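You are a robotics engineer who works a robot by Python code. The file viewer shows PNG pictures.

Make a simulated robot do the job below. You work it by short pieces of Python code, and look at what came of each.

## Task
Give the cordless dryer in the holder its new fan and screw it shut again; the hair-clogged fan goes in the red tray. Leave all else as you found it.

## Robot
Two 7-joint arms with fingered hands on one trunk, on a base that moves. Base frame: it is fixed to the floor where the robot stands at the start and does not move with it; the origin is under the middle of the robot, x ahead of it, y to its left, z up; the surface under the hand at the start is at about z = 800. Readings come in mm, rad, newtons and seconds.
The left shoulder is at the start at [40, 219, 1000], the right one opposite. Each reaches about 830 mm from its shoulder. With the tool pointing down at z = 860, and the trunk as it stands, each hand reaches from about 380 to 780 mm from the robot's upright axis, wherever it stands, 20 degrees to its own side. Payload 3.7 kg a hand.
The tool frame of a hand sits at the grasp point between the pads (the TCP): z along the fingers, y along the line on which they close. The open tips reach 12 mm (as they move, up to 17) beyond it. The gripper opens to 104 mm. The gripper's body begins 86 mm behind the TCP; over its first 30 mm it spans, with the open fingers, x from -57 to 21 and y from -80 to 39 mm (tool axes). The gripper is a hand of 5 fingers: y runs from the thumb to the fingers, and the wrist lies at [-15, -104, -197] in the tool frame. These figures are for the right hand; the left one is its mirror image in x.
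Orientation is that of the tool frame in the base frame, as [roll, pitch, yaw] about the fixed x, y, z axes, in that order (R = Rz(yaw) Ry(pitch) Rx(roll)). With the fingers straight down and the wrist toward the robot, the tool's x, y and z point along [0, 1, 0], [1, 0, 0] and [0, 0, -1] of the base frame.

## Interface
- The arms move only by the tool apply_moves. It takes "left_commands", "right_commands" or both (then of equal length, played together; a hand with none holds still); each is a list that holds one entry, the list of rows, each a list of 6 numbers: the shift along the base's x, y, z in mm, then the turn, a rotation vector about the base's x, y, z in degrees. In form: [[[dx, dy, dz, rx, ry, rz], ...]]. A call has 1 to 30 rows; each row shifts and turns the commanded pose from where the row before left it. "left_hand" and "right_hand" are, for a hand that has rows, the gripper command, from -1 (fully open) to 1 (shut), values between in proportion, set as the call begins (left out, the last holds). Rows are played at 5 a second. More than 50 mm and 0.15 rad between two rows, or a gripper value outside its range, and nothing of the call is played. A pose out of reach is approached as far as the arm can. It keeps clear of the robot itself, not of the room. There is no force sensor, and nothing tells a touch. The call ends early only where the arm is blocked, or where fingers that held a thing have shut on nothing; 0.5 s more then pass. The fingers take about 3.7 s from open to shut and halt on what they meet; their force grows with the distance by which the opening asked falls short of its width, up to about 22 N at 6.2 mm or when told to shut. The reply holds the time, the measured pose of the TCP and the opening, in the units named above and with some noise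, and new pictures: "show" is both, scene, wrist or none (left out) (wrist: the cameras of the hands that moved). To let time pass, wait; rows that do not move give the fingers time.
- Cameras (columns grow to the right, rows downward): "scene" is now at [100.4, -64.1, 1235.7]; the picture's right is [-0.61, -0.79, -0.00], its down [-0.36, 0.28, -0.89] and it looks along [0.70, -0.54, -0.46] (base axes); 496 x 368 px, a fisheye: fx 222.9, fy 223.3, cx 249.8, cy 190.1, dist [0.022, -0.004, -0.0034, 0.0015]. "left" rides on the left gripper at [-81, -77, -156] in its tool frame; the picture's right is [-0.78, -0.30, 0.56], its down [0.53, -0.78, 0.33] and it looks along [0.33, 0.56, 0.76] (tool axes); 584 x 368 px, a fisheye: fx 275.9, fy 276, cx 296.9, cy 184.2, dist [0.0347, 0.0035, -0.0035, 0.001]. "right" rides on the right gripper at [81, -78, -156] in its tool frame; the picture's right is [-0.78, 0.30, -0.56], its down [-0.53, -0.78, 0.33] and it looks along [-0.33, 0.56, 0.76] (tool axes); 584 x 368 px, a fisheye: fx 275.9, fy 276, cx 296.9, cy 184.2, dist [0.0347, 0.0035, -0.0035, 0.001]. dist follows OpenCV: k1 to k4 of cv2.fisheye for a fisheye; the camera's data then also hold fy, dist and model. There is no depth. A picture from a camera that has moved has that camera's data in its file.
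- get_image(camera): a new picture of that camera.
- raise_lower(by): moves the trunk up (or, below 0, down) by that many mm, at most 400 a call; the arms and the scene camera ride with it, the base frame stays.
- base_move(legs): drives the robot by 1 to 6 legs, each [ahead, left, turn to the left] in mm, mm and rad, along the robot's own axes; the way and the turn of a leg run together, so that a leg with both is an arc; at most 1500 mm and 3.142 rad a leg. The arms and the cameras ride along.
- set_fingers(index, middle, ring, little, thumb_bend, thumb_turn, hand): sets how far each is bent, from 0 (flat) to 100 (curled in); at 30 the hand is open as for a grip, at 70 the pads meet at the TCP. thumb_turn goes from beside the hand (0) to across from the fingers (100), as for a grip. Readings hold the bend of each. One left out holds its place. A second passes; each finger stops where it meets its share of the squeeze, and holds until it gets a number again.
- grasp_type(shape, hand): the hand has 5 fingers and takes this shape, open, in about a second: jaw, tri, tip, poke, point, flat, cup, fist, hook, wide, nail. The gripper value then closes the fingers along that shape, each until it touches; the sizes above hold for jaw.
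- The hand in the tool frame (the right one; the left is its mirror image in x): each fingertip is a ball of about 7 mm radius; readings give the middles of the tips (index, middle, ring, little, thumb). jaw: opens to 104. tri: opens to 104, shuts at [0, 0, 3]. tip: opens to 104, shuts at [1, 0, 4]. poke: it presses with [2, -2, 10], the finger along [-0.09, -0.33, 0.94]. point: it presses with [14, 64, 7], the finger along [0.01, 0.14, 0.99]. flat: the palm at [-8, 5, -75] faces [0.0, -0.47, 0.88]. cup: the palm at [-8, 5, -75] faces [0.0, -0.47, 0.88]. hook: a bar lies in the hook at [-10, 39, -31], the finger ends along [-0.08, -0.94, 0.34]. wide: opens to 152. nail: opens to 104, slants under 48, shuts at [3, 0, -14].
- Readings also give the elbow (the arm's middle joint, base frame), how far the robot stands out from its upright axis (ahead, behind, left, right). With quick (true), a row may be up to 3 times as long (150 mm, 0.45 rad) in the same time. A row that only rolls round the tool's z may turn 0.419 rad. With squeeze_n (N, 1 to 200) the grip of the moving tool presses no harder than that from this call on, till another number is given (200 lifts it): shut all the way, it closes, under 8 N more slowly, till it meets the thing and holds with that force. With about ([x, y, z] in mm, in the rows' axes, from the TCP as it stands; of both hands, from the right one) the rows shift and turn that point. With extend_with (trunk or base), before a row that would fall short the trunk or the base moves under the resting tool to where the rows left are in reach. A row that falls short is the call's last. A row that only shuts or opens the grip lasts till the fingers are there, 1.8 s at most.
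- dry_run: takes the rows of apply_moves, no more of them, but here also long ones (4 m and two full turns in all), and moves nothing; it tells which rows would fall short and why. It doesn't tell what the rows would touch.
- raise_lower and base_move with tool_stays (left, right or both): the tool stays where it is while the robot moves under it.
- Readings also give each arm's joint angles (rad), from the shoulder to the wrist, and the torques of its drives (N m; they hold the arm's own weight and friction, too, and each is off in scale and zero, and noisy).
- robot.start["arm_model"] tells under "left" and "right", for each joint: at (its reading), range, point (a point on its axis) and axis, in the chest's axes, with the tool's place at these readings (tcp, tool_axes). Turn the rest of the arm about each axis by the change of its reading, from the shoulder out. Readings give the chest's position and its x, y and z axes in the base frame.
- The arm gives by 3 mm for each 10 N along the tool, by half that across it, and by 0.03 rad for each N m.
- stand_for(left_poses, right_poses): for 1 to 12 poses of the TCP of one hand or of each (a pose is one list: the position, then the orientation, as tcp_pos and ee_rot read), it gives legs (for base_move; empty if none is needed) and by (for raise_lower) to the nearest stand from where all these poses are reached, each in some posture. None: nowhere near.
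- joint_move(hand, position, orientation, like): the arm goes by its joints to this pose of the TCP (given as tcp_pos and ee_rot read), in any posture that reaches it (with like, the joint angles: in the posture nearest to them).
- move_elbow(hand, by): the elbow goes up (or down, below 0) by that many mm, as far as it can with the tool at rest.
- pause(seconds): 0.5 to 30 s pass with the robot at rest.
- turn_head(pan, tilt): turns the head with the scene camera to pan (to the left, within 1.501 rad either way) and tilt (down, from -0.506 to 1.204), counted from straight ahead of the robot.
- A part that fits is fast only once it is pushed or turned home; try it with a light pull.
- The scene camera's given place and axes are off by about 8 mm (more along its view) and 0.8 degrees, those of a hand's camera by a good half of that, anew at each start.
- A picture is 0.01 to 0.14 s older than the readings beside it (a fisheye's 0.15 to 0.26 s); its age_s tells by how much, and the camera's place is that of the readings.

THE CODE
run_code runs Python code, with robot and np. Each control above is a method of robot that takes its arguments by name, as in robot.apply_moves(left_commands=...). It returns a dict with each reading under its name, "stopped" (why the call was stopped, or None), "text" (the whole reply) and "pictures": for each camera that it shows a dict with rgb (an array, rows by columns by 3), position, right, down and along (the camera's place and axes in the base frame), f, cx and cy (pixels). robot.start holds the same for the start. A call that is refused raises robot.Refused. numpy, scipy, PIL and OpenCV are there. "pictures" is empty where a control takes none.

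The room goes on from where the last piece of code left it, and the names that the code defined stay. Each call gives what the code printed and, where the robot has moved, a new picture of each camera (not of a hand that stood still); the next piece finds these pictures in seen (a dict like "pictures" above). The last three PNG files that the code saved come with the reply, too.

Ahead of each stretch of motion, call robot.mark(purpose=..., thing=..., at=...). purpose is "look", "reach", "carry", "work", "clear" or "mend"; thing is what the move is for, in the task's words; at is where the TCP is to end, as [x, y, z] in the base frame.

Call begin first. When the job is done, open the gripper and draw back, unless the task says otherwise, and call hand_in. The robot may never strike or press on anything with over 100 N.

Request:
begin()

```text
The code runs in /workdir/runs/start0.
time_s: 0.0
left_tcp_pos: [545.6, -3.2, 1179.8]
left_ee_rot: [3.141, 0.0, 1.571]
left_width: 103.6
left_shape: jaw
left_bend: [30.0, 30.0, 30.0, 30.0, 30.0, 97.0]
left_fingertips: [[-6.8, 58.4, 3.2], [11.0, 58.6, 4.2], [27.8, 60.3, 0.0], [43.6, 57.1, -19.0], [0.6, -58.7, 2.1]]
left_joint angles: [2.243, -0.033, -1.332, 0.698, -1.737, 1.742, -2.423]
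left_joint torques: [17.0, 3.05, 3.91, -1.73, -0.45, -0.82, -0.12]
left_elbow: [283.5, 189.7, 1199.9]
right_tcp_pos: [332.5, -388.9, 1222.8]
right_ee_rot: [-3.142, 0.002, 1.57]
right_width: 103.6
right_shape: jaw
right_bend: [30.0, 30.0, 30.0, 30.0, 30.0, 97.0]
right_fingertips: [[6.9, 57.7, 2.8], [-11.6, 59.6, 4.5], [-28.4, 59.1, 0.2], [-42.4, 57.1, -19.1], [-0.6, -58.9, 1.8]]
right_joint angles: [0.171, 2.306, 0.56, 1.377, 2.206, -1.649, 0.208]
right_joint torques: [3.95, 9.43, 4.19, -2.88, -0.32, 0.68, -0.02]
right_elbow: [16.1, -446.6, 1218.6]
trunk travel left (down, up): [-237.0, 235.0]
robot x, y, heading: [3.6, -1.3, 0.0]
stands out: [622.0, 424.0, 273.0, 524.0]
chest position: [-1.3, -2.1, 999.8]
chest axes: [[1.0, 0.0, -0.0006], [0.0, 1.0, 0.0019], [0.0006, -0.0019, 1.0]]
head pan, tilt: [-0.66, 0.471]
at 0 s; pictures: scene, right, left
```

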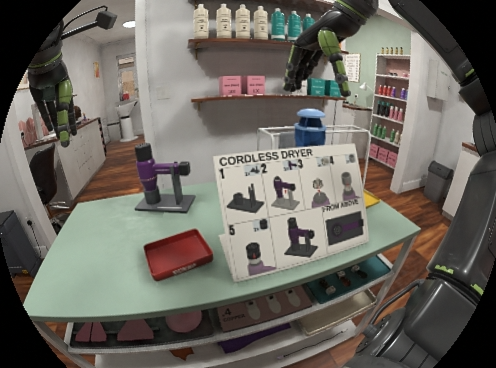

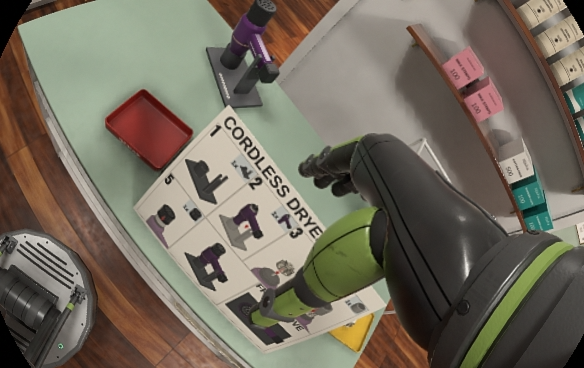

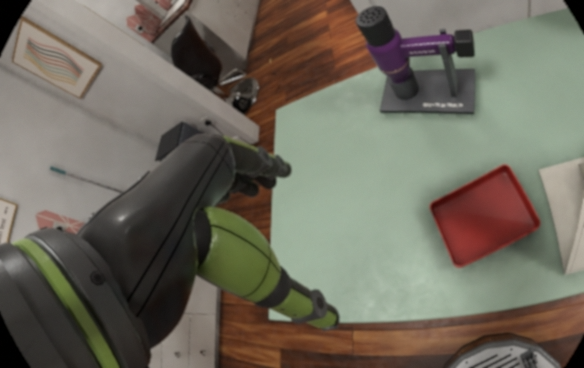

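```python
import cv2, json
from PIL import Image
print(robot.start.keys())
P=robot.start['pictures']
for k,v in P.items():
    print(k,{a:(b if a!='rgb' else b.shape) for a,b in v.items()})
def crop(img,x0,y0,x1,y1,s,name):
    im=Image.fromarray(img[y0:y1,x0:x1]).resize((int((x1-x0)*s),int((y1-y0)*s)),Image.LANCZOS); im.save(name)
crop(P['scene']['rgb'],200,130,400,290,6,'a.png')
crop(P['right']['rgb'],120,90,400,368,4,'b.png')
print(robot.start['arm_model'])
```

```text
dict_keys(['stopped', 'text', 'time_s', 'left_tcp_pos', 'left_ee_rot', 'left_width', 'left_shape', 'left_bend', 'left_fingertips', 'left_joint angles', 'left_joint torques', 'left_elbow', 'right_tcp_pos', 'right_ee_rot', 'right_width', 'right_shape', 'right_bend', 'right_fingertips', 'right_joint angles', 'right_joint torques', 'right_elbow', 'trunk travel left (down, up)', 'robot x, y, heading', 'stands out', 'chest position', 'chest axes', 'head pan, tilt', 'pictures', 'arm_model'])
scene {'position': array([ 100.4,  -64.1, 1235.7]), 'right': array([-0.6124, -0.7906, -0.0011]), 'down': array([-0.3595,  0.2798, -0.8902]), 'along': array([ 0.7041, -0.5447, -0.4556]), 'f': 222.9, 'cx': 249.8, 'cy': 190.1, 'fy': 223.3, 'dist': array([ 0.022 , -0.004 , -0.0034,  0.0015]), 'model': 'fisheye', 'age_s': 0.174, 'rgb': (368, 496, 3)}
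right {'position': array([ 255.6, -308.8, 1379.3]), 'right': array([ 0.2958, -0.7758,  0.5573]), 'down': array([-0.7771, -0.5347, -0.3317]), 'along': array([ 0.5554, -0.3351, -0.7611]), 'f': 275.9, 'cx': 296.9, 'cy': 184.2, 'fy': 276.0, 'dist': array([ 0.0347,  0.0035, -0.0035,  0.001 ]), 'model': 'fisheye', 'age_s': 0.179, 'rgb': (368, 584, 3)}
left {'position': array([ 468.1,  -84.5, 1334.9]), 'right': array([-0.2964, -0.7757, -0.5571]), 'down': array([-0.7758,  0.5358, -0.3334]), 'along': array([ 0.5571,  0.3334, -0.7606]), 'f': 275.9, 'cx': 296.9, 'cy': 184.2, 'fy': 276.0, 'dist': array([ 0.0347,  0.0035, -0.0035,  0.001 ]), 'model': 'fisheye', 'age_s': 0.191, 'rgb': (368, 584, 3)}
{'left': {'at': [2.2431, -0.03264, -1.33238, 0.69761, -1.7366, 1.74254, -2.42164], 'range': [[-1.15192, 2.96706], [-0.40143, 2.56563], [-2.56563, 2.56563], [0.03491, 2.51327], [-2.86234, 2.86234], [-2.00713, 2.00713], [-3.00197, 3.00197]], 'point': [[39.4, 152.5, 0.3], [39.4, 221.0, 0.2], [113.8, 218.0, 59.5], [283.9, 191.6, 201.1], [342.4, 145.4, 261.4], [439.6, 16.4, 377.7], [472.8, 16.3, 333.8]], 'axis': [[0.0, -1.0, 0.0019], [-0.6232, 0.0015, 0.782], [-0.7816, 0.0315, -0.623], [0.5996, -0.2374, -0.7643], [-0.4885, 0.6479, -0.5845], [0.5262, 0.7531, 0.3949], [-0.6023, 0.0022, 0.7983]], 'slides': [False, False, False, False, False, False, False], 'tcp': [544.2, 0.8, 180.6], 'tool_axes': [[-0.0001, 1.0, -0.0028], [1.0, 0.0001, 0.0006], [0.0006, -0.0028, -1.0]]}, 'right': {'at': [0.17139, 2.30628, 0.56008, 1.37724, 2.20697, -1.64969, 0.20839], 'range': [[-1.15192, 2.96706], [-0.40143, 2.56563], [-2.56563, 2.56563], [0.03491, 2.51327], [-2.86234, 2.86234], [-2.00713, 2.00713], [-3.00197, 3.00197]], 'point': [[39.4, -148.7, 0.9], [39.4, -217.3, 1.0], [28.5, -287.7, 64.1], [18.4, -444.9, 221.8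], [81.7, -441.3, 293.6], [227.2, -399.8, 423.0], [260.3, -399.9, 379.1]], 'axis': [[0.0, -1.0, 0.0019], [-0.9853, -0.0003, -0.171], [-0.1148, -0.7402, 0.6625], [-0.6309, 0.5694, 0.527], [0.731, 0.2084, 0.6498], [0.1655, -0.9779, 0.1275], [0.6024, -0.0021, -0.7982]], 'slides': [False, False, False, False, False, False, False], 'tcp': [331.8, -385.3, 225.8], 'tool_axes': [[-0.0004, 1.0, -0.003], [1.0, 0.0004, 0.0007], [0.0007, -0.003, -1.0]]}}
at 0 s; pictures: a.png, b.png
```

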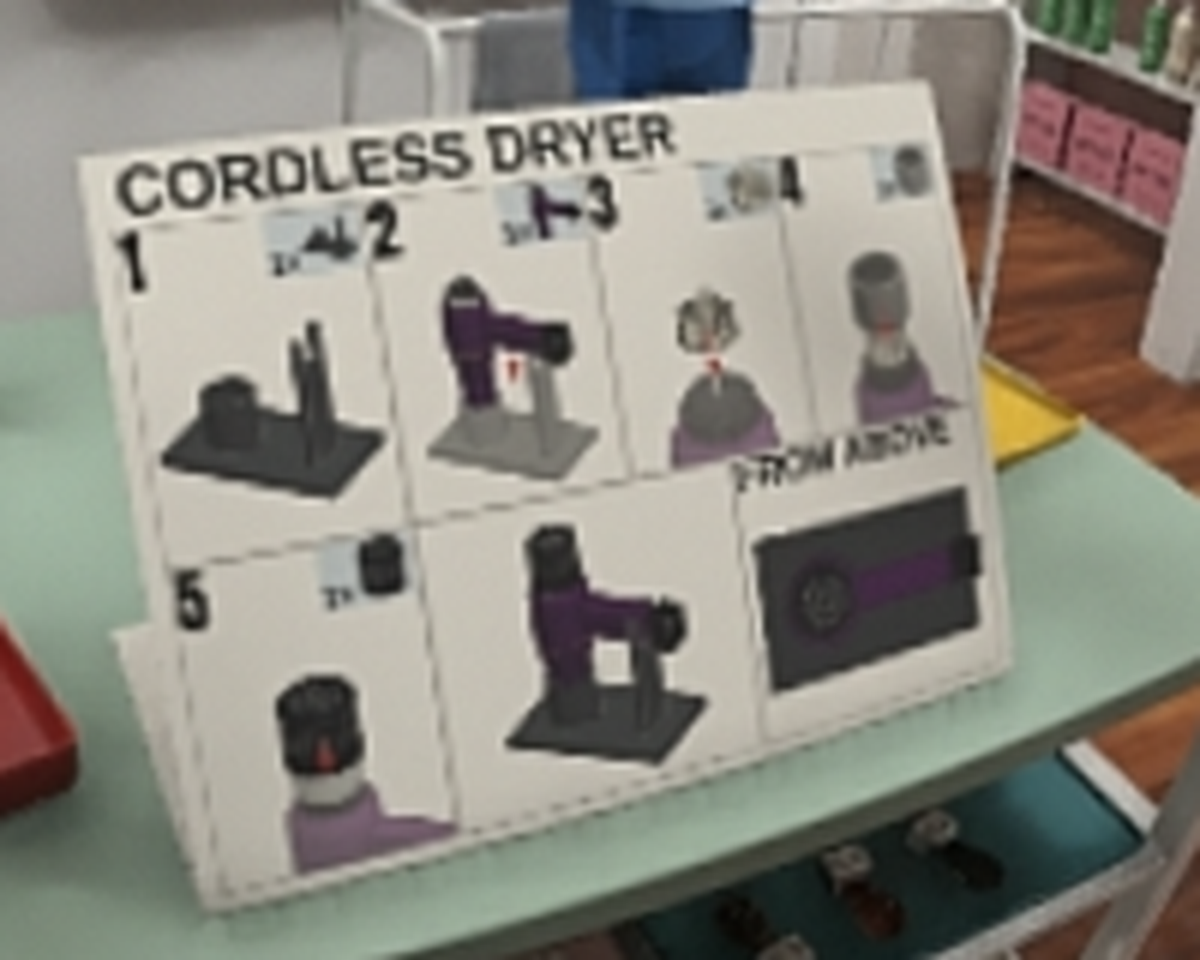

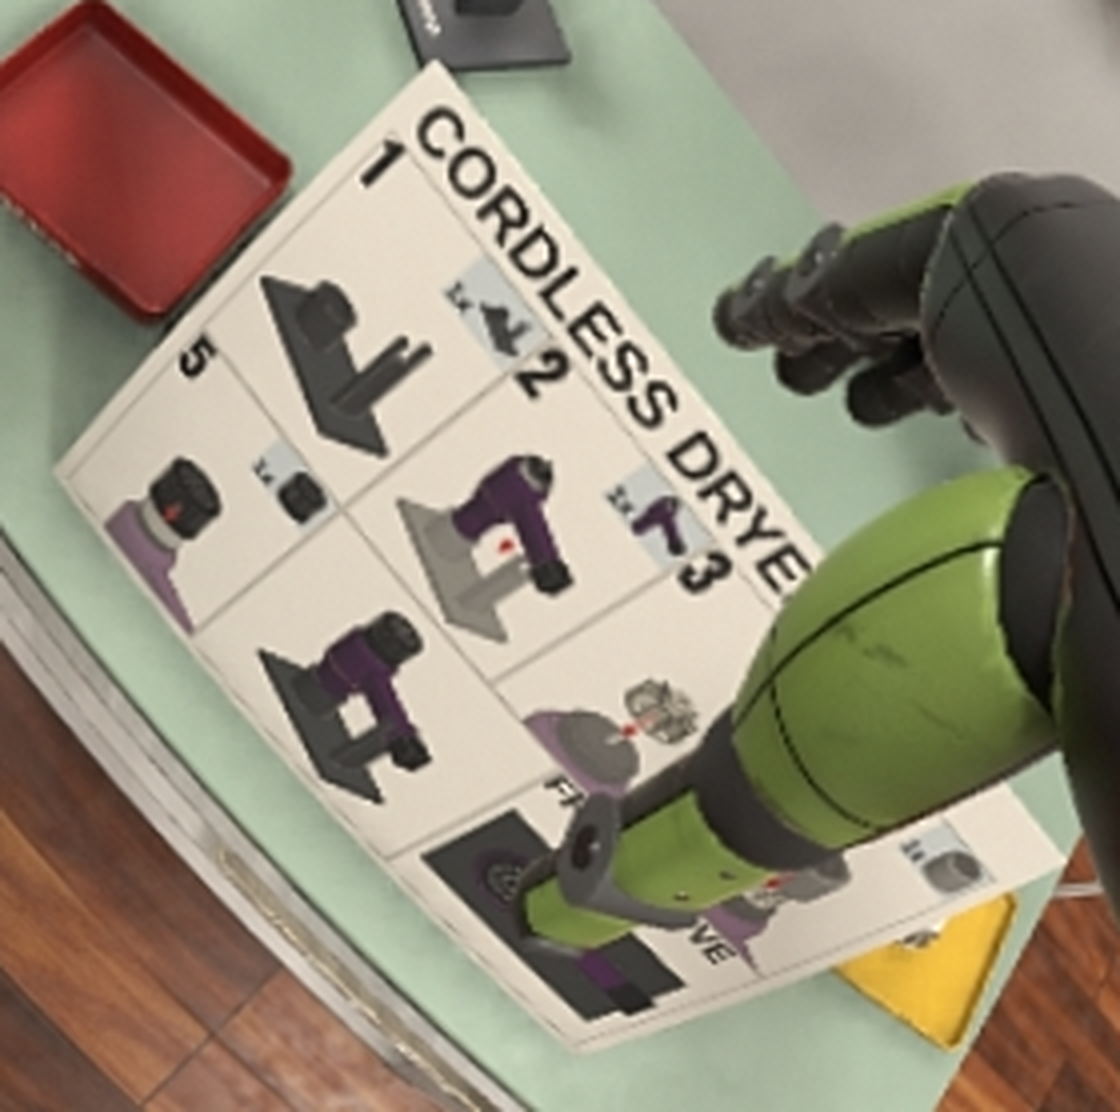

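```python
from scipy.spatial.transform import Rotation as Rot
def ray(c,u,v):
    x=(u-c['cx'])/c['f']; y=(v-c['cy'])/c['fy']
    td=np.hypot(x,y); k=c['dist']; t=td
    for i in range(20):
        f=t*(1+k[0]*t**2+k[1]*t**4+k[2]*t**6+k[3]*t**8)-td
        d=1+3*k[0]*t**2+5*k[1]*t**4+7*k[2]*t**6+9*k[3]*t**8
        t-=f/d
    s=np.sin(t)/td if td>1e-9 else 1
    d=x*s*np.array(c['right'])+y*s*np.array(c['down'])+np.cos(t)*np.array(c['along'])
    return d/np.linalg.norm(d)
def proj(c,p):
    p=np.asarray(p,float); d=p-np.array(c['position'])
    x=d@np.array(c['right']); y=d@np.array(c['down']); z=d@np.array(c['along'])
    r=np.hypot(x,y); t=np.arctan2(r,z); k=c['dist']
    td=t*(1+k[0]*t**2+k[1]*t**4+k[2]*t**6+k[3]*t**8)
    r=np.maximum(r,1e-9)
    return np.stack([c['cx']+c['f']*td*x/r, c['cy']+c['fy']*td*y/r],-1)
def onz(c,u,v,z):
    d=ray(c,u,v); p=np.array(c['position']); return p+d*(z-p[2])/d[2]
def tri(obs):
    A=np.zeros((3,3)); b=np.zeros(3)
    for c,u,v in obs:
        d=ray(c,u,v); M=np.eye(3)-np.outer(d,d); A+=M; b+=M@np.array(c['position'])
    p=np.linalg.solve(A,b)
    return p,[np.round(proj(c,p)-[u,v],1) for c,u,v in obs]
def avg(cam,n=6):
    ims=[];cs=[]
    for i in range(n):
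        r=robot.get_image(camera=cam); c=r['pictures'][cam]; ims.append(c['rgb'].astype(float)); cs.append(c)
    c=dict(cs[-1]); c['rgb']=np.clip(np.mean(ims,0),0,255).astype(np.uint8); c['rgbf']=np.mean(ims,0)
    for k in ['position','right','down','along']: c[k]=np.mean([x[k] for x in cs],0)
    c['r']=r
    return c
def view(c,target,fov_mm,name=None,size=800,up=(0,0,1),gamma=1.0):
    # virtual pinhole looking at target
    p=np.array(c['position']); a=np.array(target,float)-p; D=np.linalg.norm(a); a/=D
    r=np.cross(a,up); r/=np.linalg.norm(r); d=np.cross(a,r)
    g=(np.arange(size)-(size-1)/2)*fov_mm/size
    X,Y=np.meshgrid(g,g)
    pts=np.array(target,float)+X[...,None]*r+Y[...,None]*d
    uv=proj(c,pts).astype(np.float32)
    src=c.get('rgbf',c['rgb']).astype(np.float32)
    im=cv2.remap(src,uv[...,0],uv[...,1],cv2.INTER_CUBIC)
    im=(255*(np.clip(im,0,255)/255)**gamma).astype(np.uint8)
    V=dict(c=c,t=np.array(target,float),r=r,d=d,a=a,D=D,s=fov_mm/size,size=size,im=im)
    if name: Image.fromarray(im).save(name)
    return V
def vpx(V,x,y):
    q=V['t']+(x-(V['size']-1)/2)*V['s']*V['r']+(y-(V['size']-1)/2)*V['s']*V['d']
    u,v=proj(V['c'],q); return (V['c'],u,v)
def vproj(V,P):
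    d=np.asarray(P,float)-V['c']['position']; z=d@V['a']
    return np.stack([d@V['r']/z*V['D']/V['s']+(V['size']-1)/2, d@V['d']/z*V['D']/V['s']+(V['size']-1)/2],-1)
S0=avg('scene');R0=avg('right');L0=avg('left')
print(S0['r']['time_s'],L0['r']['time_s'])
print(tri([(S0,142.5,146),(R0,264,6),(L0,372,17)]))
print(tri([(S0,135,210),(L0,380,111)]))
print(tri([(S0,188,213),(L0,475,113)]))
print(tri([(S0,24,315),(L0,269,320),(R0,19,26)]))
print(onz(R0,350,324,810), onz(R0,357,352,810), onz(R0,374,314,810),onz(S0,381,200,810))
```

```text
Traceback (most recent call last):
  File "code2", line 57, in <module>
    print(S0['r']['time_s'],L0['r']['time_s'])
          ~~~~~~~^^^^^^^^^^
KeyError: 'time_s'
at 0 s; pictures: none, as the robot has not moved
```

```python
print(S0['r'].keys(), S0['r']['text'])
print(tri([(S0,142.5,146),(R0,264,6),(L0,372,17)]))
print(tri([(S0,135,210),(L0,380,111)]))
print(tri([(S0,188,213),(L0,475,113)]))
print(tri([(S0,24,315),(L0,269,320),(R0,19,26)]))
print(onz(R0,350,324,810), onz(R0,357,352,810), onz(R0,374,314,810),onz(S0,381,200,810))
crop(S0['rgb'],0,0,496,368,3,'a.png')
crop(R0['rgb'],180,0,310,120,8,'b.png')
crop(L0['rgb'],340,0,500,130,7,'c.png')
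```

```text
dict_keys(['stopped', 'text', 'taken', 'pictures']) taken
(array([ 891.57629998, -205.0078506 , 1040.88370415]), [array([1.8, 1.5]), array([-0.6, -3. ]), array([-0.1, -0.8])])
(array([ 885.76380729, -120.89588302,  816.17632117]), [array([ 0.3, -0.1]), array([-0.5,  0.3])])
(array([ 739.1530974, -283.6814194,  818.3691348]), [array([-0.2,  0.1]), array([ 0.2, -0.2])])
(array([582.52878759, 338.85712783, 795.28305397]), [array([-1.9, -1.6]), array([ 2.2, -3.4]), array([-3.1,  1.9])])
[ 383.51198068 -856.31808175  810.        ] [ 314.53882262 -909.95008467  810.        ] [ 438.43152008 -944.25076929  810.        ] [ 339.00334427 -960.38895224  810.        ]
at 0 s; pictures: a.png, b.png, c.png
```

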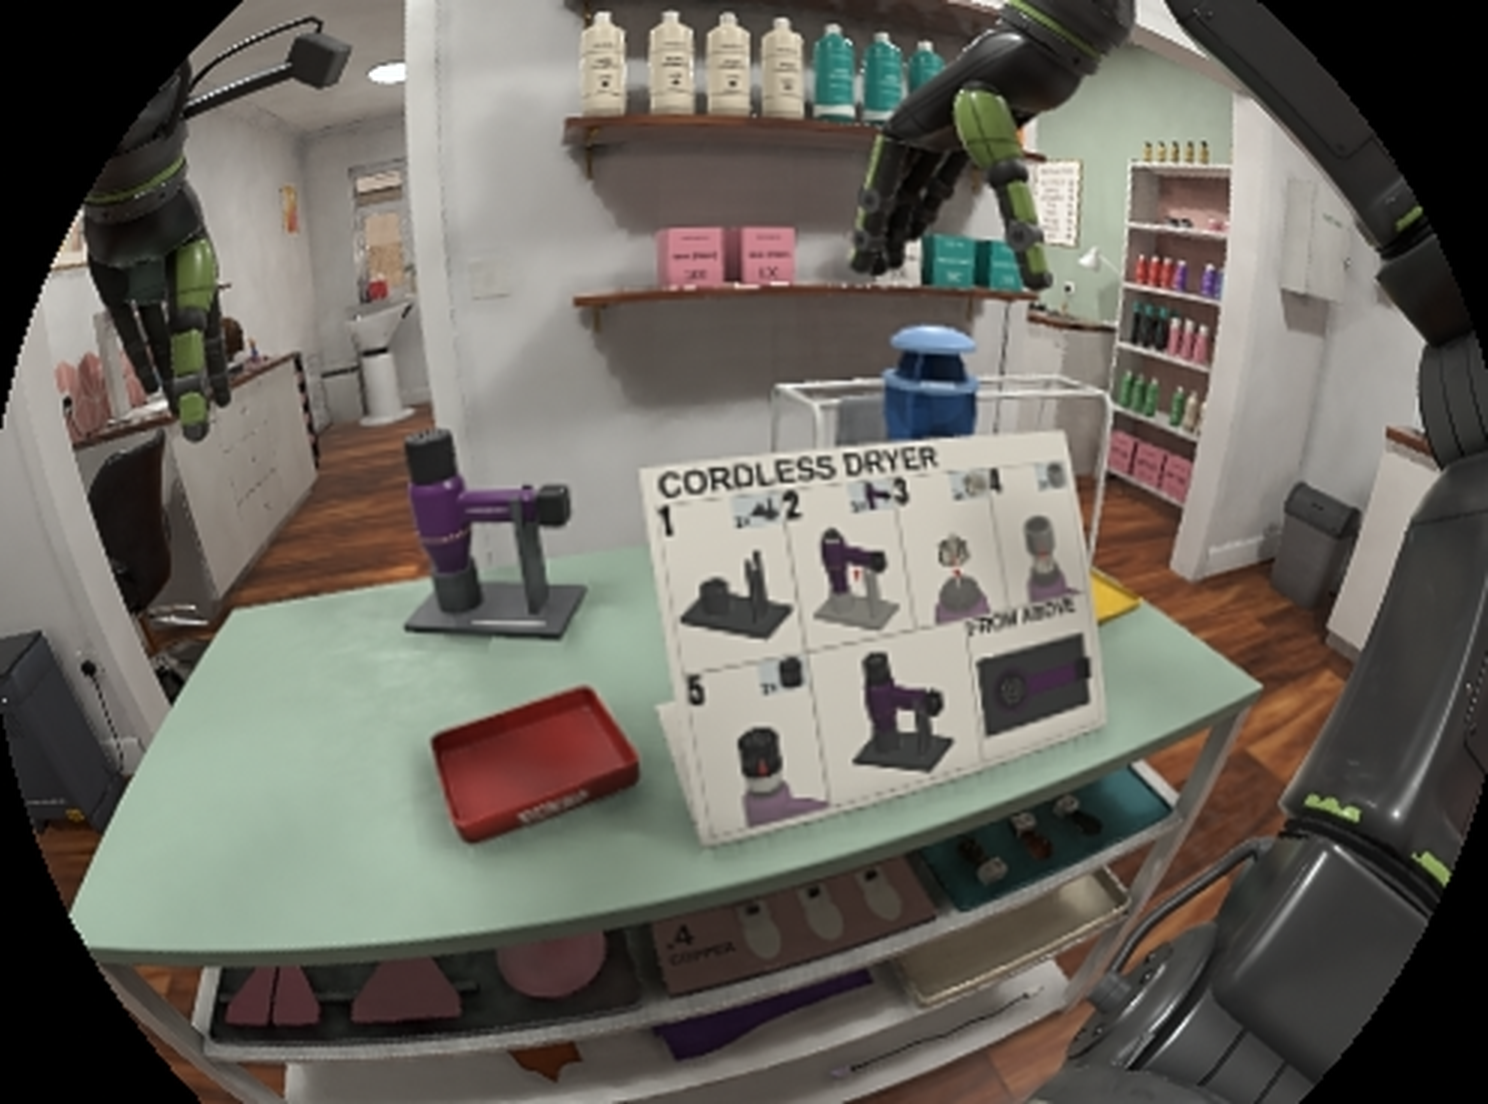

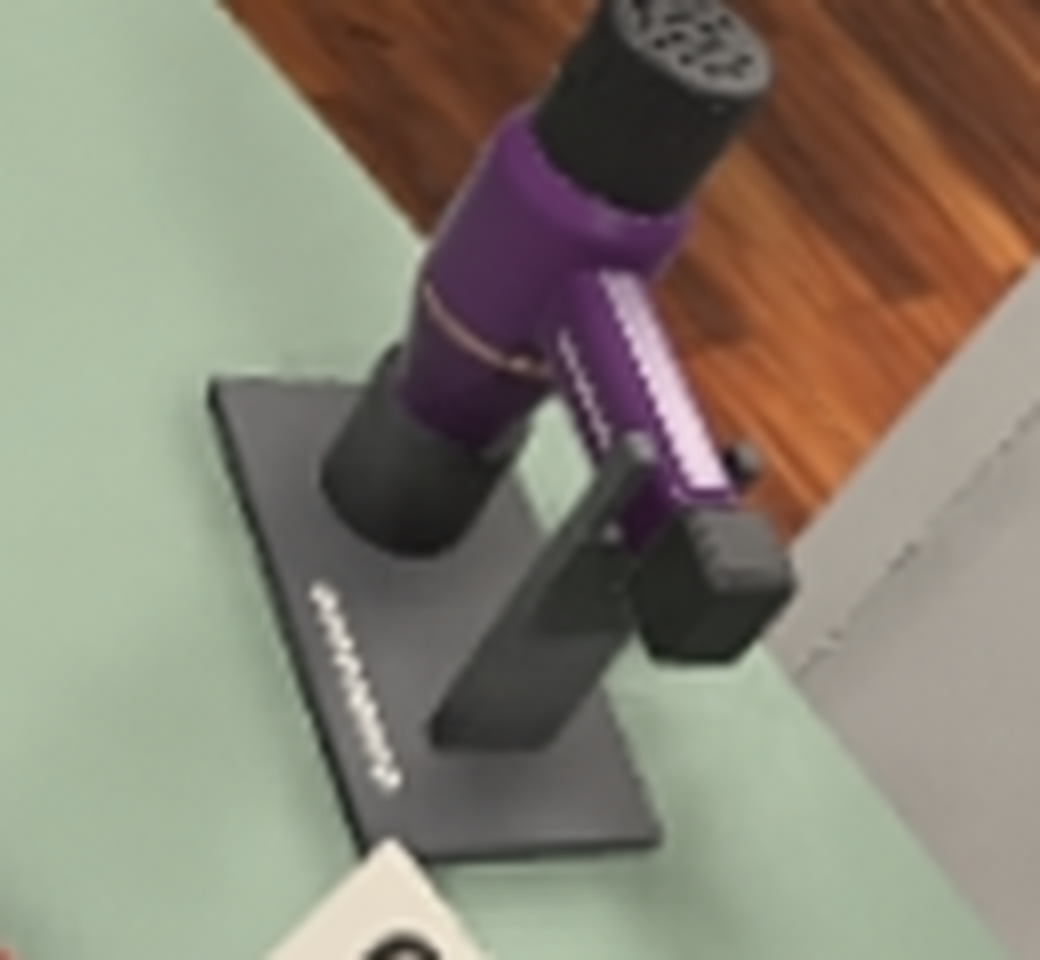

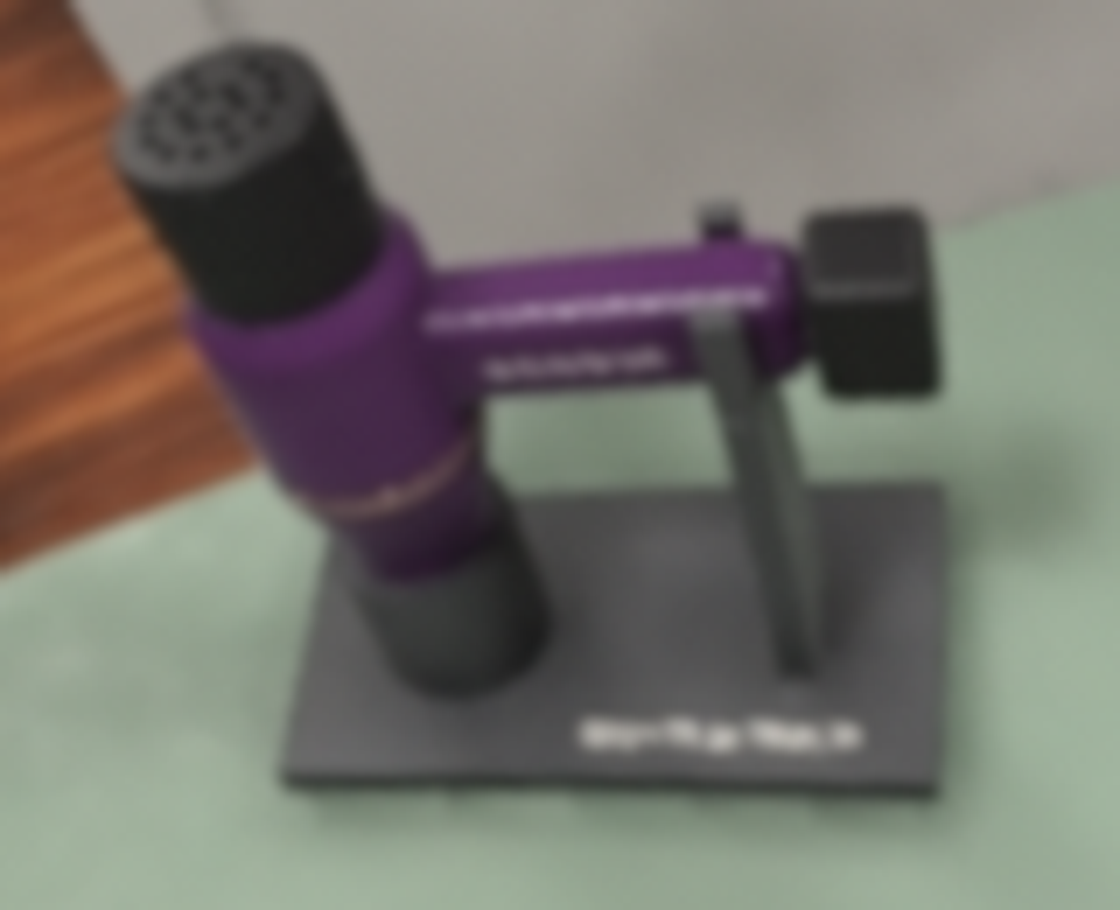

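```python
def topmap(c,z,x0,x1,y0,y1,s=1.5,grid=100):
    xs=np.arange(x1,x0,-s); ys=np.arange(y1,y0,-s)
    Y,X=np.meshgrid(ys,xs)
    pts=np.stack([X,Y,np.full_like(X,z)],-1)
    uv=proj(c,pts).astype(np.float32)
    im=cv2.remap(c['rgb'],uv[...,0],uv[...,1],cv2.INTER_CUBIC).copy()
    for x in np.arange(np.ceil(x0/grid)*grid,x1,grid):
        r=int((x1-x)/s); cv2.line(im,(0,r),(im.shape[1],r),(0,0,255),1); cv2.putText(im,str(int(x)),(2,r-2),0,0.4,(255,255,0),1)
    for y in np.arange(np.ceil(y0/grid)*grid,y1,grid):
        r=int((y1-y)/s); cv2.line(im,(r,0),(r,im.shape[0]),(0,0,255),1); cv2.putText(im,str(int(y)),(r+2,12),0,0.4,(255,255,0),1)
    return im
for c,n in [(S0,'a'),(R0,'b'),(L0,'c')]:
    Image.fromarray(topmap(c,800,-200,1300,-1300,500,1.7)).save(n+'.png')
print('card top left',tri([(S0,213.3,156),(R0,229,105)]))
print('card top right',tri([(S0,354.5,143.5),(R0,386,304.5)]))
print('card bot left',tri([(S0,235,281.5),(R0,133.5,208)]))
print('card bot right',tri([(S0,369,241.5),(R0,264.5,353)]))
```

```text
card top left (array([ 530.1312449 , -296.24410907, 1074.22380104]), [array([1.8, 1. ]), array([-0.3, -3.1])])
card top right (array([ 373.5561098 , -655.91773688, 1088.45137094]), [array([ 0.8, -0. ]), array([-0.4, -1.3])])
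card bot left (array([ 392.60652042, -246.59544443,  819.59368444]), [array([0.2, 0.1]), array([-0. , -0.3])])
card bot right (array([ 243.62389726, -617.20378655,  834.53384554]), [array([-0.2, -0. ]), array([0.1, 0.2])])
at 0 s; pictures: a.png, b.png, c.png
```

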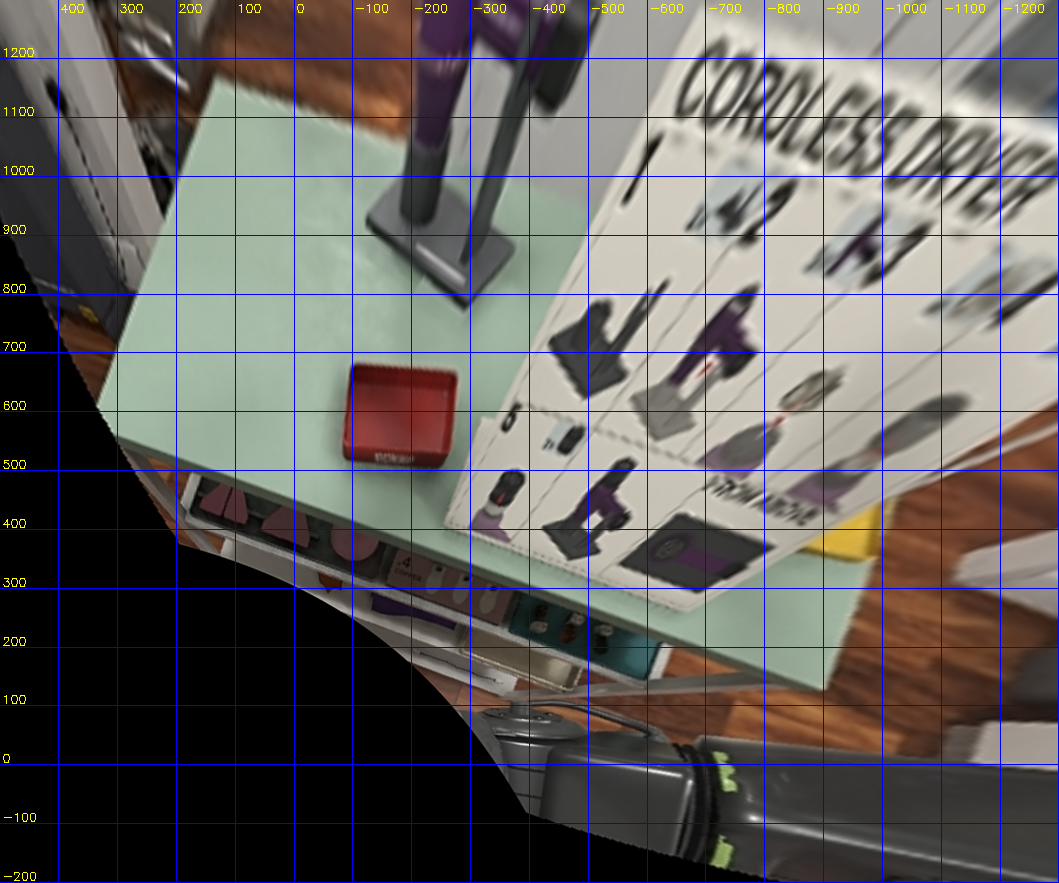

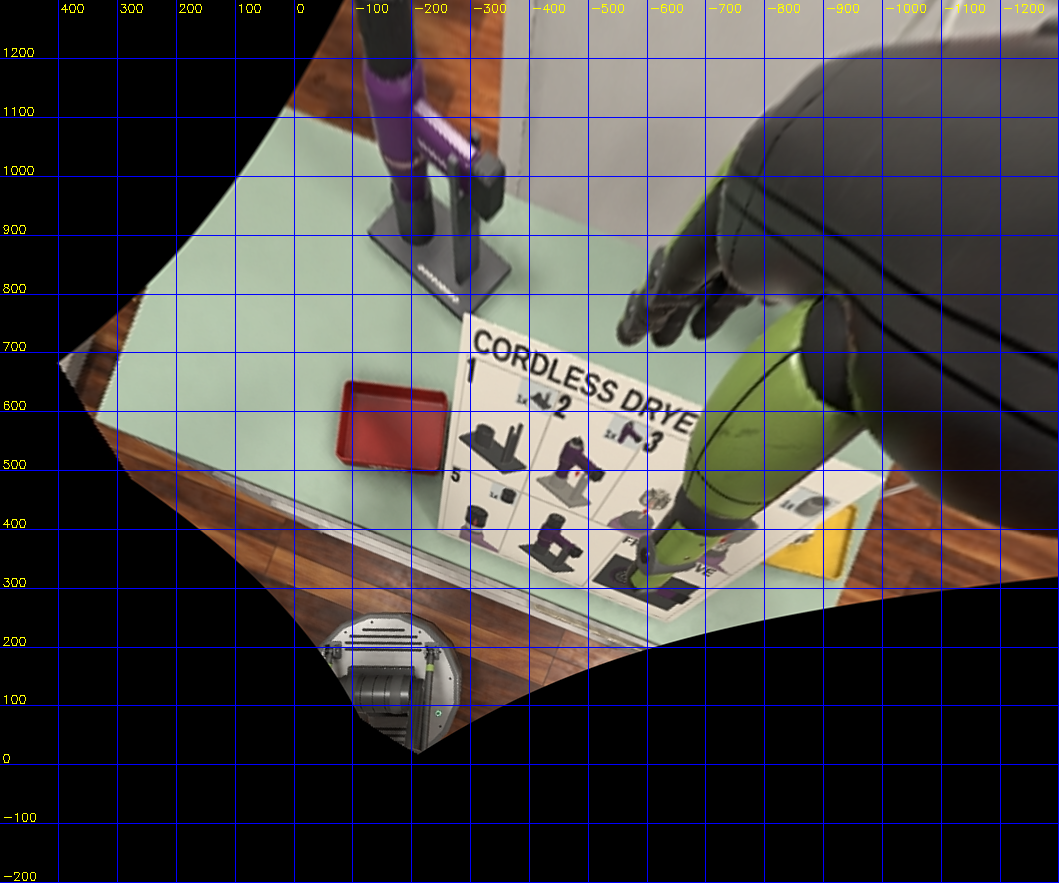

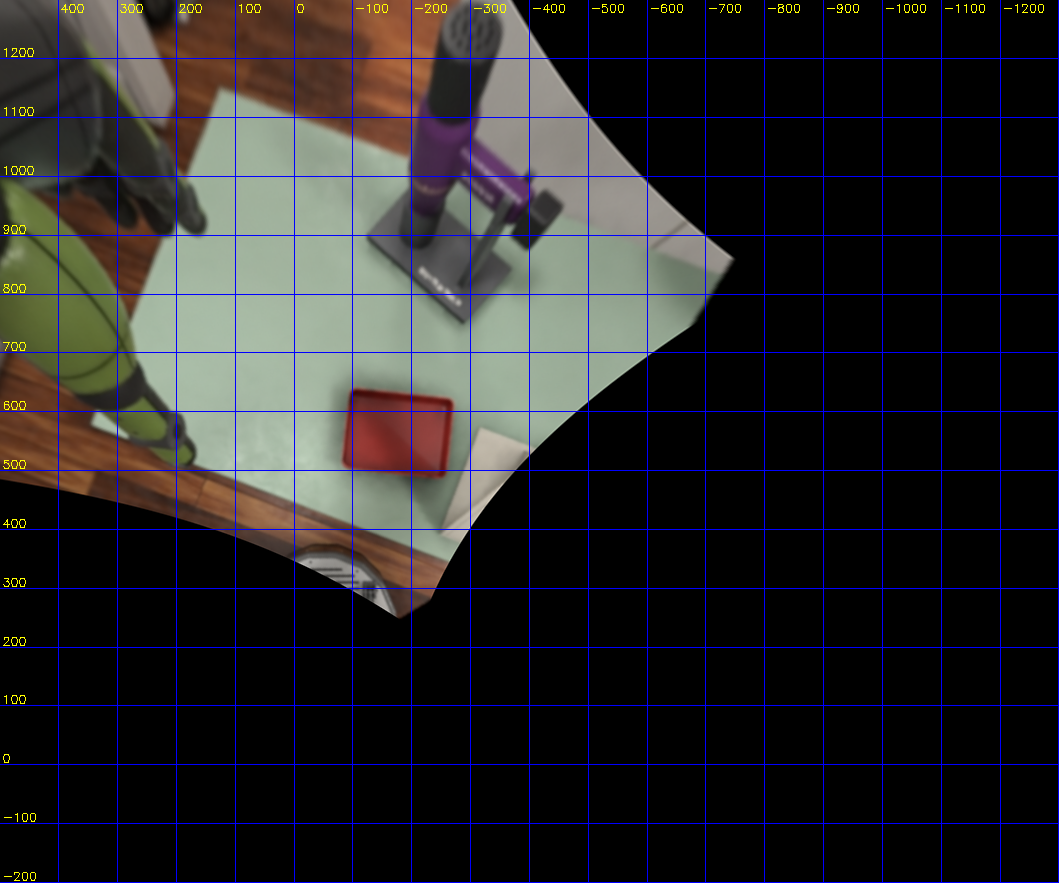

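```python
crop(R0['rgb'],0,215,130,368,6,'a.png')
crop(L0['rgb'],420,310,584,368,6,'b.png')
V=view(R0,[383,-856,810],250,'c.png')
def Rdown(yaw):  # yaw: direction of tool y (deg)
    return (Rot.from_euler('z',yaw,degrees=True)*Rot.from_matrix(np.array([[0,1,0],[1,0,0],[0,0,-1]]).T)).as_matrix()
def eul(R): return Rot.from_matrix(R).as_euler('xyz')
def Rm(e): return Rot.from_euler('xyz',e).as_matrix()
for h in ['left','right']:
  for ys in [[-20],[-80,-20,40],[-20,40,100],[-140,-80,-20]]:
    poses=[[890,-205,1020]+list(eul(Rdown(y))) for y in ys]
    r=robot.stand_for(**{h+'_poses':poses}); print(h,ys,r['text'])
print(robot.stand_for(right_poses=[[383,-856,815]+list(eul(Rdown(-40)))])['text'])
for z in [0,150,200,250,300]:
    print(z,[np.round(onz(R0,u,v,z)[:2]) for u,v in [(30,231),(65,247),(90,280),(97,315),(85,350)]],[np.round(onz(L0,u,v,z)[:2]) for u,v in [(450,360),(475,341),(505,335),(535,341)]])
```

```text
left [-20] legs: [[150.0, 0.0, 0.0], [0.0, 0.0, -1.047]]
by: 200.0
left [-80, -20, 40] legs: [[150.0, 0.0, 0.0], [0.0, 0.0, -1.571]]
by: 200.0
left [-20, 40, 100] legs: None
by: None
left [-140, -80, -20] legs: None
by: None
right [-20] legs: [[150.0, 0.0, 0.0], [0.0, 0.0, 0.524]]
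by: 200.0
right [-80, -20, 40] legs: [[150.0, 0.0, 0.0], [0.0, 0.0, 1.047]]
by: 200.0
right [-20, 40, 100] legs: [[1125.0, 450.0, 0.0], [0.0, 0.0, -0.524]]
by: 200.0
right [-140, -80, -20] legs: [[900.0, 525.0, 0.0]]
by: 200.0
legs: [[75.0, -150.0, 0.0]]
by: 0.0
0 [array([220., 211.]), array([256.,  26.]), array([ 192., -149.]), array([  69., -248.]), array([-103., -263.])] [array([200., 120.]), array([231., -13.]), array([ 192., -140.]), array([  99., -246.])]
150 [array([224., 154.]), array([256., -11.]), array([ 199., -167.]), array([  89., -254.]), array([ -64., -268.])] [array([231.,  97.]), array([258., -21.]), array([ 223., -134.]), array([ 141., -228.])]
200 [array([225., 136.]), array([256., -23.]), array([ 201., -172.]), array([  96., -256.]), array([ -51., -270.])] [array([241.,  90.]), array([267., -23.]), array([ 233., -132.]), array([ 155., -222.])]
250 [array([227., 117.]), array([256., -35.]), array([ 203., -178.]), array([ 103., -259.]), array([ -38., -271.])] [array([251.,  82.]), array([276., -26.]), array([ 244., -130.]), array([ 169., -216.])]
300 [array([228.,  98.]), array([256., -47.]), array([ 206., -184.]), array([ 109., -261.]), array([ -25., -273.])] [array([261.,  74.]), array([285., -29.]), array([ 254., -128.]), array([ 182., -210.])]
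at 0 s; pictures: scene, a.png, b.png, c.png
```

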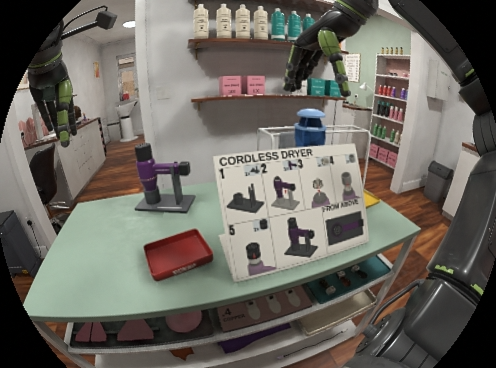

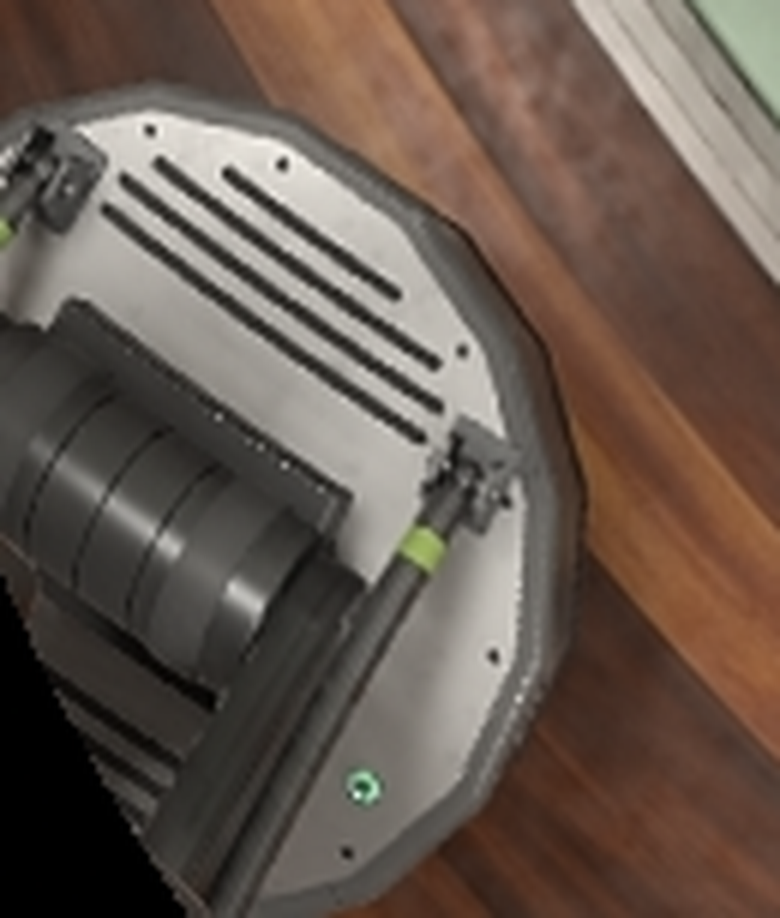

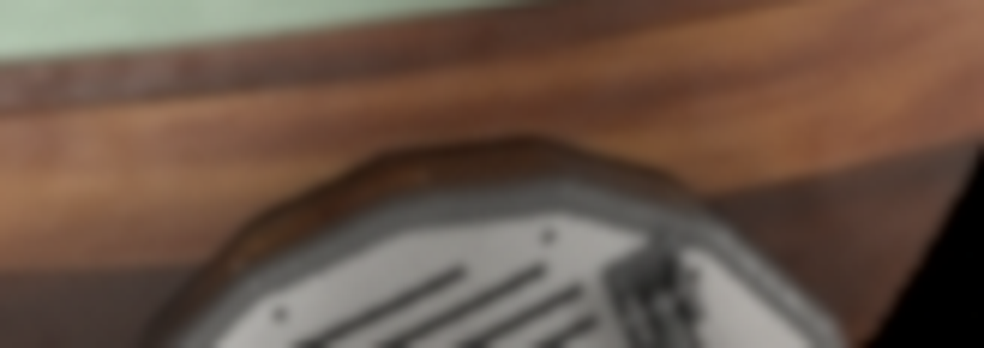

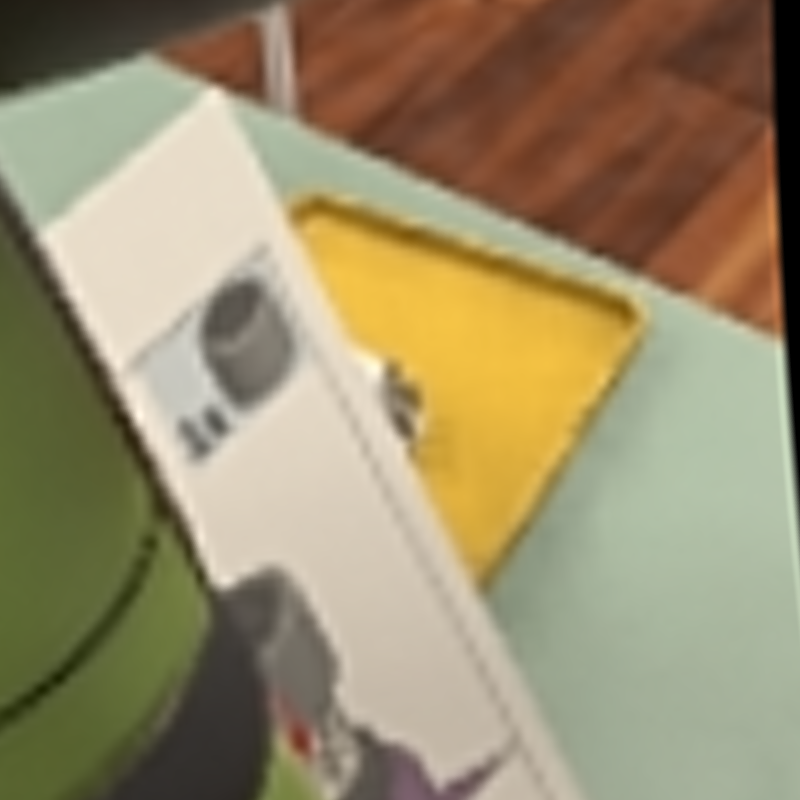

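```python
from scipy.optimize import least_squares
AM=robot.start['arm_model']
def rodr(a,t):
    a=np.asarray(a,float); a=a/np.linalg.norm(a); K=np.array([[0,-a[2],a[1]],[a[2],0,-a[0]],[-a[1],a[0],0]])
    return np.eye(3)+np.sin(t)*K+(1-np.cos(t))*K@K
def fk(h,q):
    m=AM[h]; R=np.eye(3); t=np.zeros(3); pts=[]
    for i in range(7):
        p=np.array(m['point'][i]); pts.append(R@p+t)
        Ri=rodr(m['axis'][i],q[i]-m['at'][i]); ti=p-Ri@p
        t=R@ti+t; R=R@Ri
    return R@np.array(m['tcp'])+t, R@np.array(m['tool_axes']).T, pts
def ik(h,p,R,q0,w=0.5,margin=0.05):
    rg=np.array(AM[h]['range']); lo=rg[:,0]+margin; hi=rg[:,1]-margin
    q0=np.clip(q0,lo+1e-4,hi-1e-4)
    def f(q):
        pp,RR,_=fk(h,q); return np.r_[pp-p,200*Rot.from_matrix(RR@R.T).as_rotvec(),w*(q-q0)]
    s=least_squares(f,q0,bounds=(lo,hi),max_nfev=40); return s.x,np.linalg.norm(s.fun[:6])
def tochest(p,R,bx,by,hd,cz):
    Rz=rodr([0,0,1],np.radians(hd)); return Rz.T@(np.array(p,float)-[bx,by,cz]),Rz.T@R
nT=np.array([np.cos(np.radians(-20)),np.sin(np.radians(-20))]); lT=np.array([-nT[1],nT[0]])
def NL(p): return np.round([p[0]*nT[0]+p[1]*nT[1],p[0]*lT[0]+p[1]*lT[1]]+list(p[2:]))
p,e=tri([(S0,192,100),(R0,409,28)]); print('shelf',p,e,NL(p))
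for nm,(u,v) in dict(pillar=(55,237),box=(30,272),binr=(440,210)).items(): print(nm,onz(S0,u,v,0),NL(onz(S0,u,v,0)))
import time
t0=time.time()
for (n,l,hd,cz) in [(135,112,40,1200),(135,112,55,1200),(135,0,60,1200),(135,200,40,1200)]:
    b=n*nT+l*lT
    print('stand',b,hd,cz)
    p,R=tochest([890,-205,1018],Rdown(-10),b[0],b[1],hd,cz)
    qc,e=ik('right',p,R,np.array(robot.start['right_joint angles']))
    for sg in [1,-1]:
        q=qc.copy()
        for y in np.arange(-10,sg*180,sg*15):
            p,R=tochest([890,-205,1018],Rdown(y),b[0],b[1],hd,cz)
            q2,e=ik('right',p,R,q)
            if e>1: break
            q=q2
        print('  limit',y-sg*15,np.round(q,2))
    print('  mid',np.round(qc,2),np.round(fk('right',qc)[2][3]))
print(time.time()-t0)
```

```text
shelf [1330.81182576 -607.50910745 1145.34843295] [array([2. , 1.4]), array([-0. , -3.7])] [1458. -116. 1145.]
pillar [ 2.41937563e+03  7.68610268e+02 -2.27373675e-13] [2011. 1550.   -0.]
box [1947.55925308 1033.07843955    0.        ] [1477. 1637.    0.]
binr [   40.15549941 -3148.73561638     0.        ] [ 1115. -2945.     0.]
stand [165.16475986  59.07285418] 40 1200
  limit 80 [ 1.01  1.21 -0.16  0.56  1.36 -1.79 -1.44]
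  limit -115 [-1.1   2.24  0.33  0.71  1.93 -1.71  2.24]
  mid [-0.33  1.33  0.65  1.54  0.92 -1.36  0.67] [  33. -528.  -65.]
stand [165.16475986  59.07285418] 55 1200
  limit 80 [ 1.42  1.77 -1.44  0.66  2.25 -1.57 -1.54]
  limit -130 [-0.7   1.93 -0.09  0.71  1.95 -1.79  2.38]
  mid [ 0.57  2.21 -1.27  1.61  1.6  -0.52  0.88] [ -50. -482.  152.]
stand [126.85850381 -46.17271935] 60 1200
  limit 95 [ 1.53  1.5  -1.36  0.3   2.05 -1.76 -1.74]
  limit -115 [-0.86  1.95  0.2   0.71  1.81 -1.8   2.31]
  mid [ 0.6   2.1  -1.12  1.58  1.41 -0.74  1.1 ] [ -35. -500.  125.]
stand [195.26253247 141.76580481] 40 1200
  limit 80 [-1.09  1.77  0.67  0.35  2.64 -1.64 -1.76]
  limit -130 [-1.1   2.05  0.5   0.63  1.76 -1.84  2.31]
  mid [-0.45  1.14  1.01  1.54  0.86 -1.44  0.39] [  -2. -513. -109.]
3.028090238571167
at 0 s; pictures: none, as the robot has not moved
```

```python
robot.mark(purpose='reach',thing='cap of the cordless dryer',at=[890,-205,1020])
r=robot.raise_lower(by=200); print(r['text'])
S1=avg('scene');R1=avg('right');L1=avg('left')
V=view(S1,[383,-856,810],300,'a.png')
V=view(R1,[383,-856,810],300,'b.png')
crop(L1['rgb'],0,0,584,368,2,'c.png')
```

```text
time_s: 3.0
left_tcp_pos: [546.9, -3.7, 1377.3]
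left_ee_rot: [-3.14, 0.0, 1.571]
left_width: 103.6
left_shape: jaw
left_bend: [30.0, 30.0, 30.0, 30.0, 30.0, 97.0]
left_fingertips: [[-6.8, 58.4, 3.2], [11.0, 58.6, 4.2], [27.8, 60.3, 0.0], [43.6, 57.1, -19.0], [0.6, -58.7, 2.1]]
left_joint angles: [2.243, -0.031, -1.33, 0.702, -1.738, 1.745, -2.421]
left_joint torques: [17.57, 2.65, 4.16, -2.18, -0.43, -0.71, -0.17]
left_elbow: [287.9, 191.5, 1402.3]
right_tcp_pos: [332.9, -390.8, 1421.3]
right_ee_rot: [-3.14, 0.0, 1.57]
right_width: 103.6
right_shape: jaw
right_bend: [30.0, 30.0, 30.0, 30.0, 30.0, 97.0]
right_fingertips: [[6.9, 57.7, 2.8], [-11.6, 59.6, 4.5], [-28.4, 59.1, 0.2], [-42.4, 57.1, -19.1], [-0.6, -58.9, 1.8]]
right_joint angles: [0.173, 2.304, 0.564, 1.377, 2.206, -1.653, 0.209]
right_joint torques: [3.52, 10.0, 4.28, -2.94, -0.19, 0.65, -0.04]
right_elbow: [17.9, -449.6, 1420.7]
trunk travel left (down, up): [-437.0, 35.0]
robot x, y, heading: [3.6, -1.3, 0.0]
stands out: [622.0, 318.0, 272.0, 525.0]
chest position: [0.3, -2.1, 1199.3]
chest axes: [[1.0, 0.0, -0.0015], [0.0, 1.0, 0.002], [0.0015, -0.002, 1.0]]
head pan, tilt: [-0.66, 0.471]
at 3 s; pictures: scene, right, left, a.png, b.png, c.png
```

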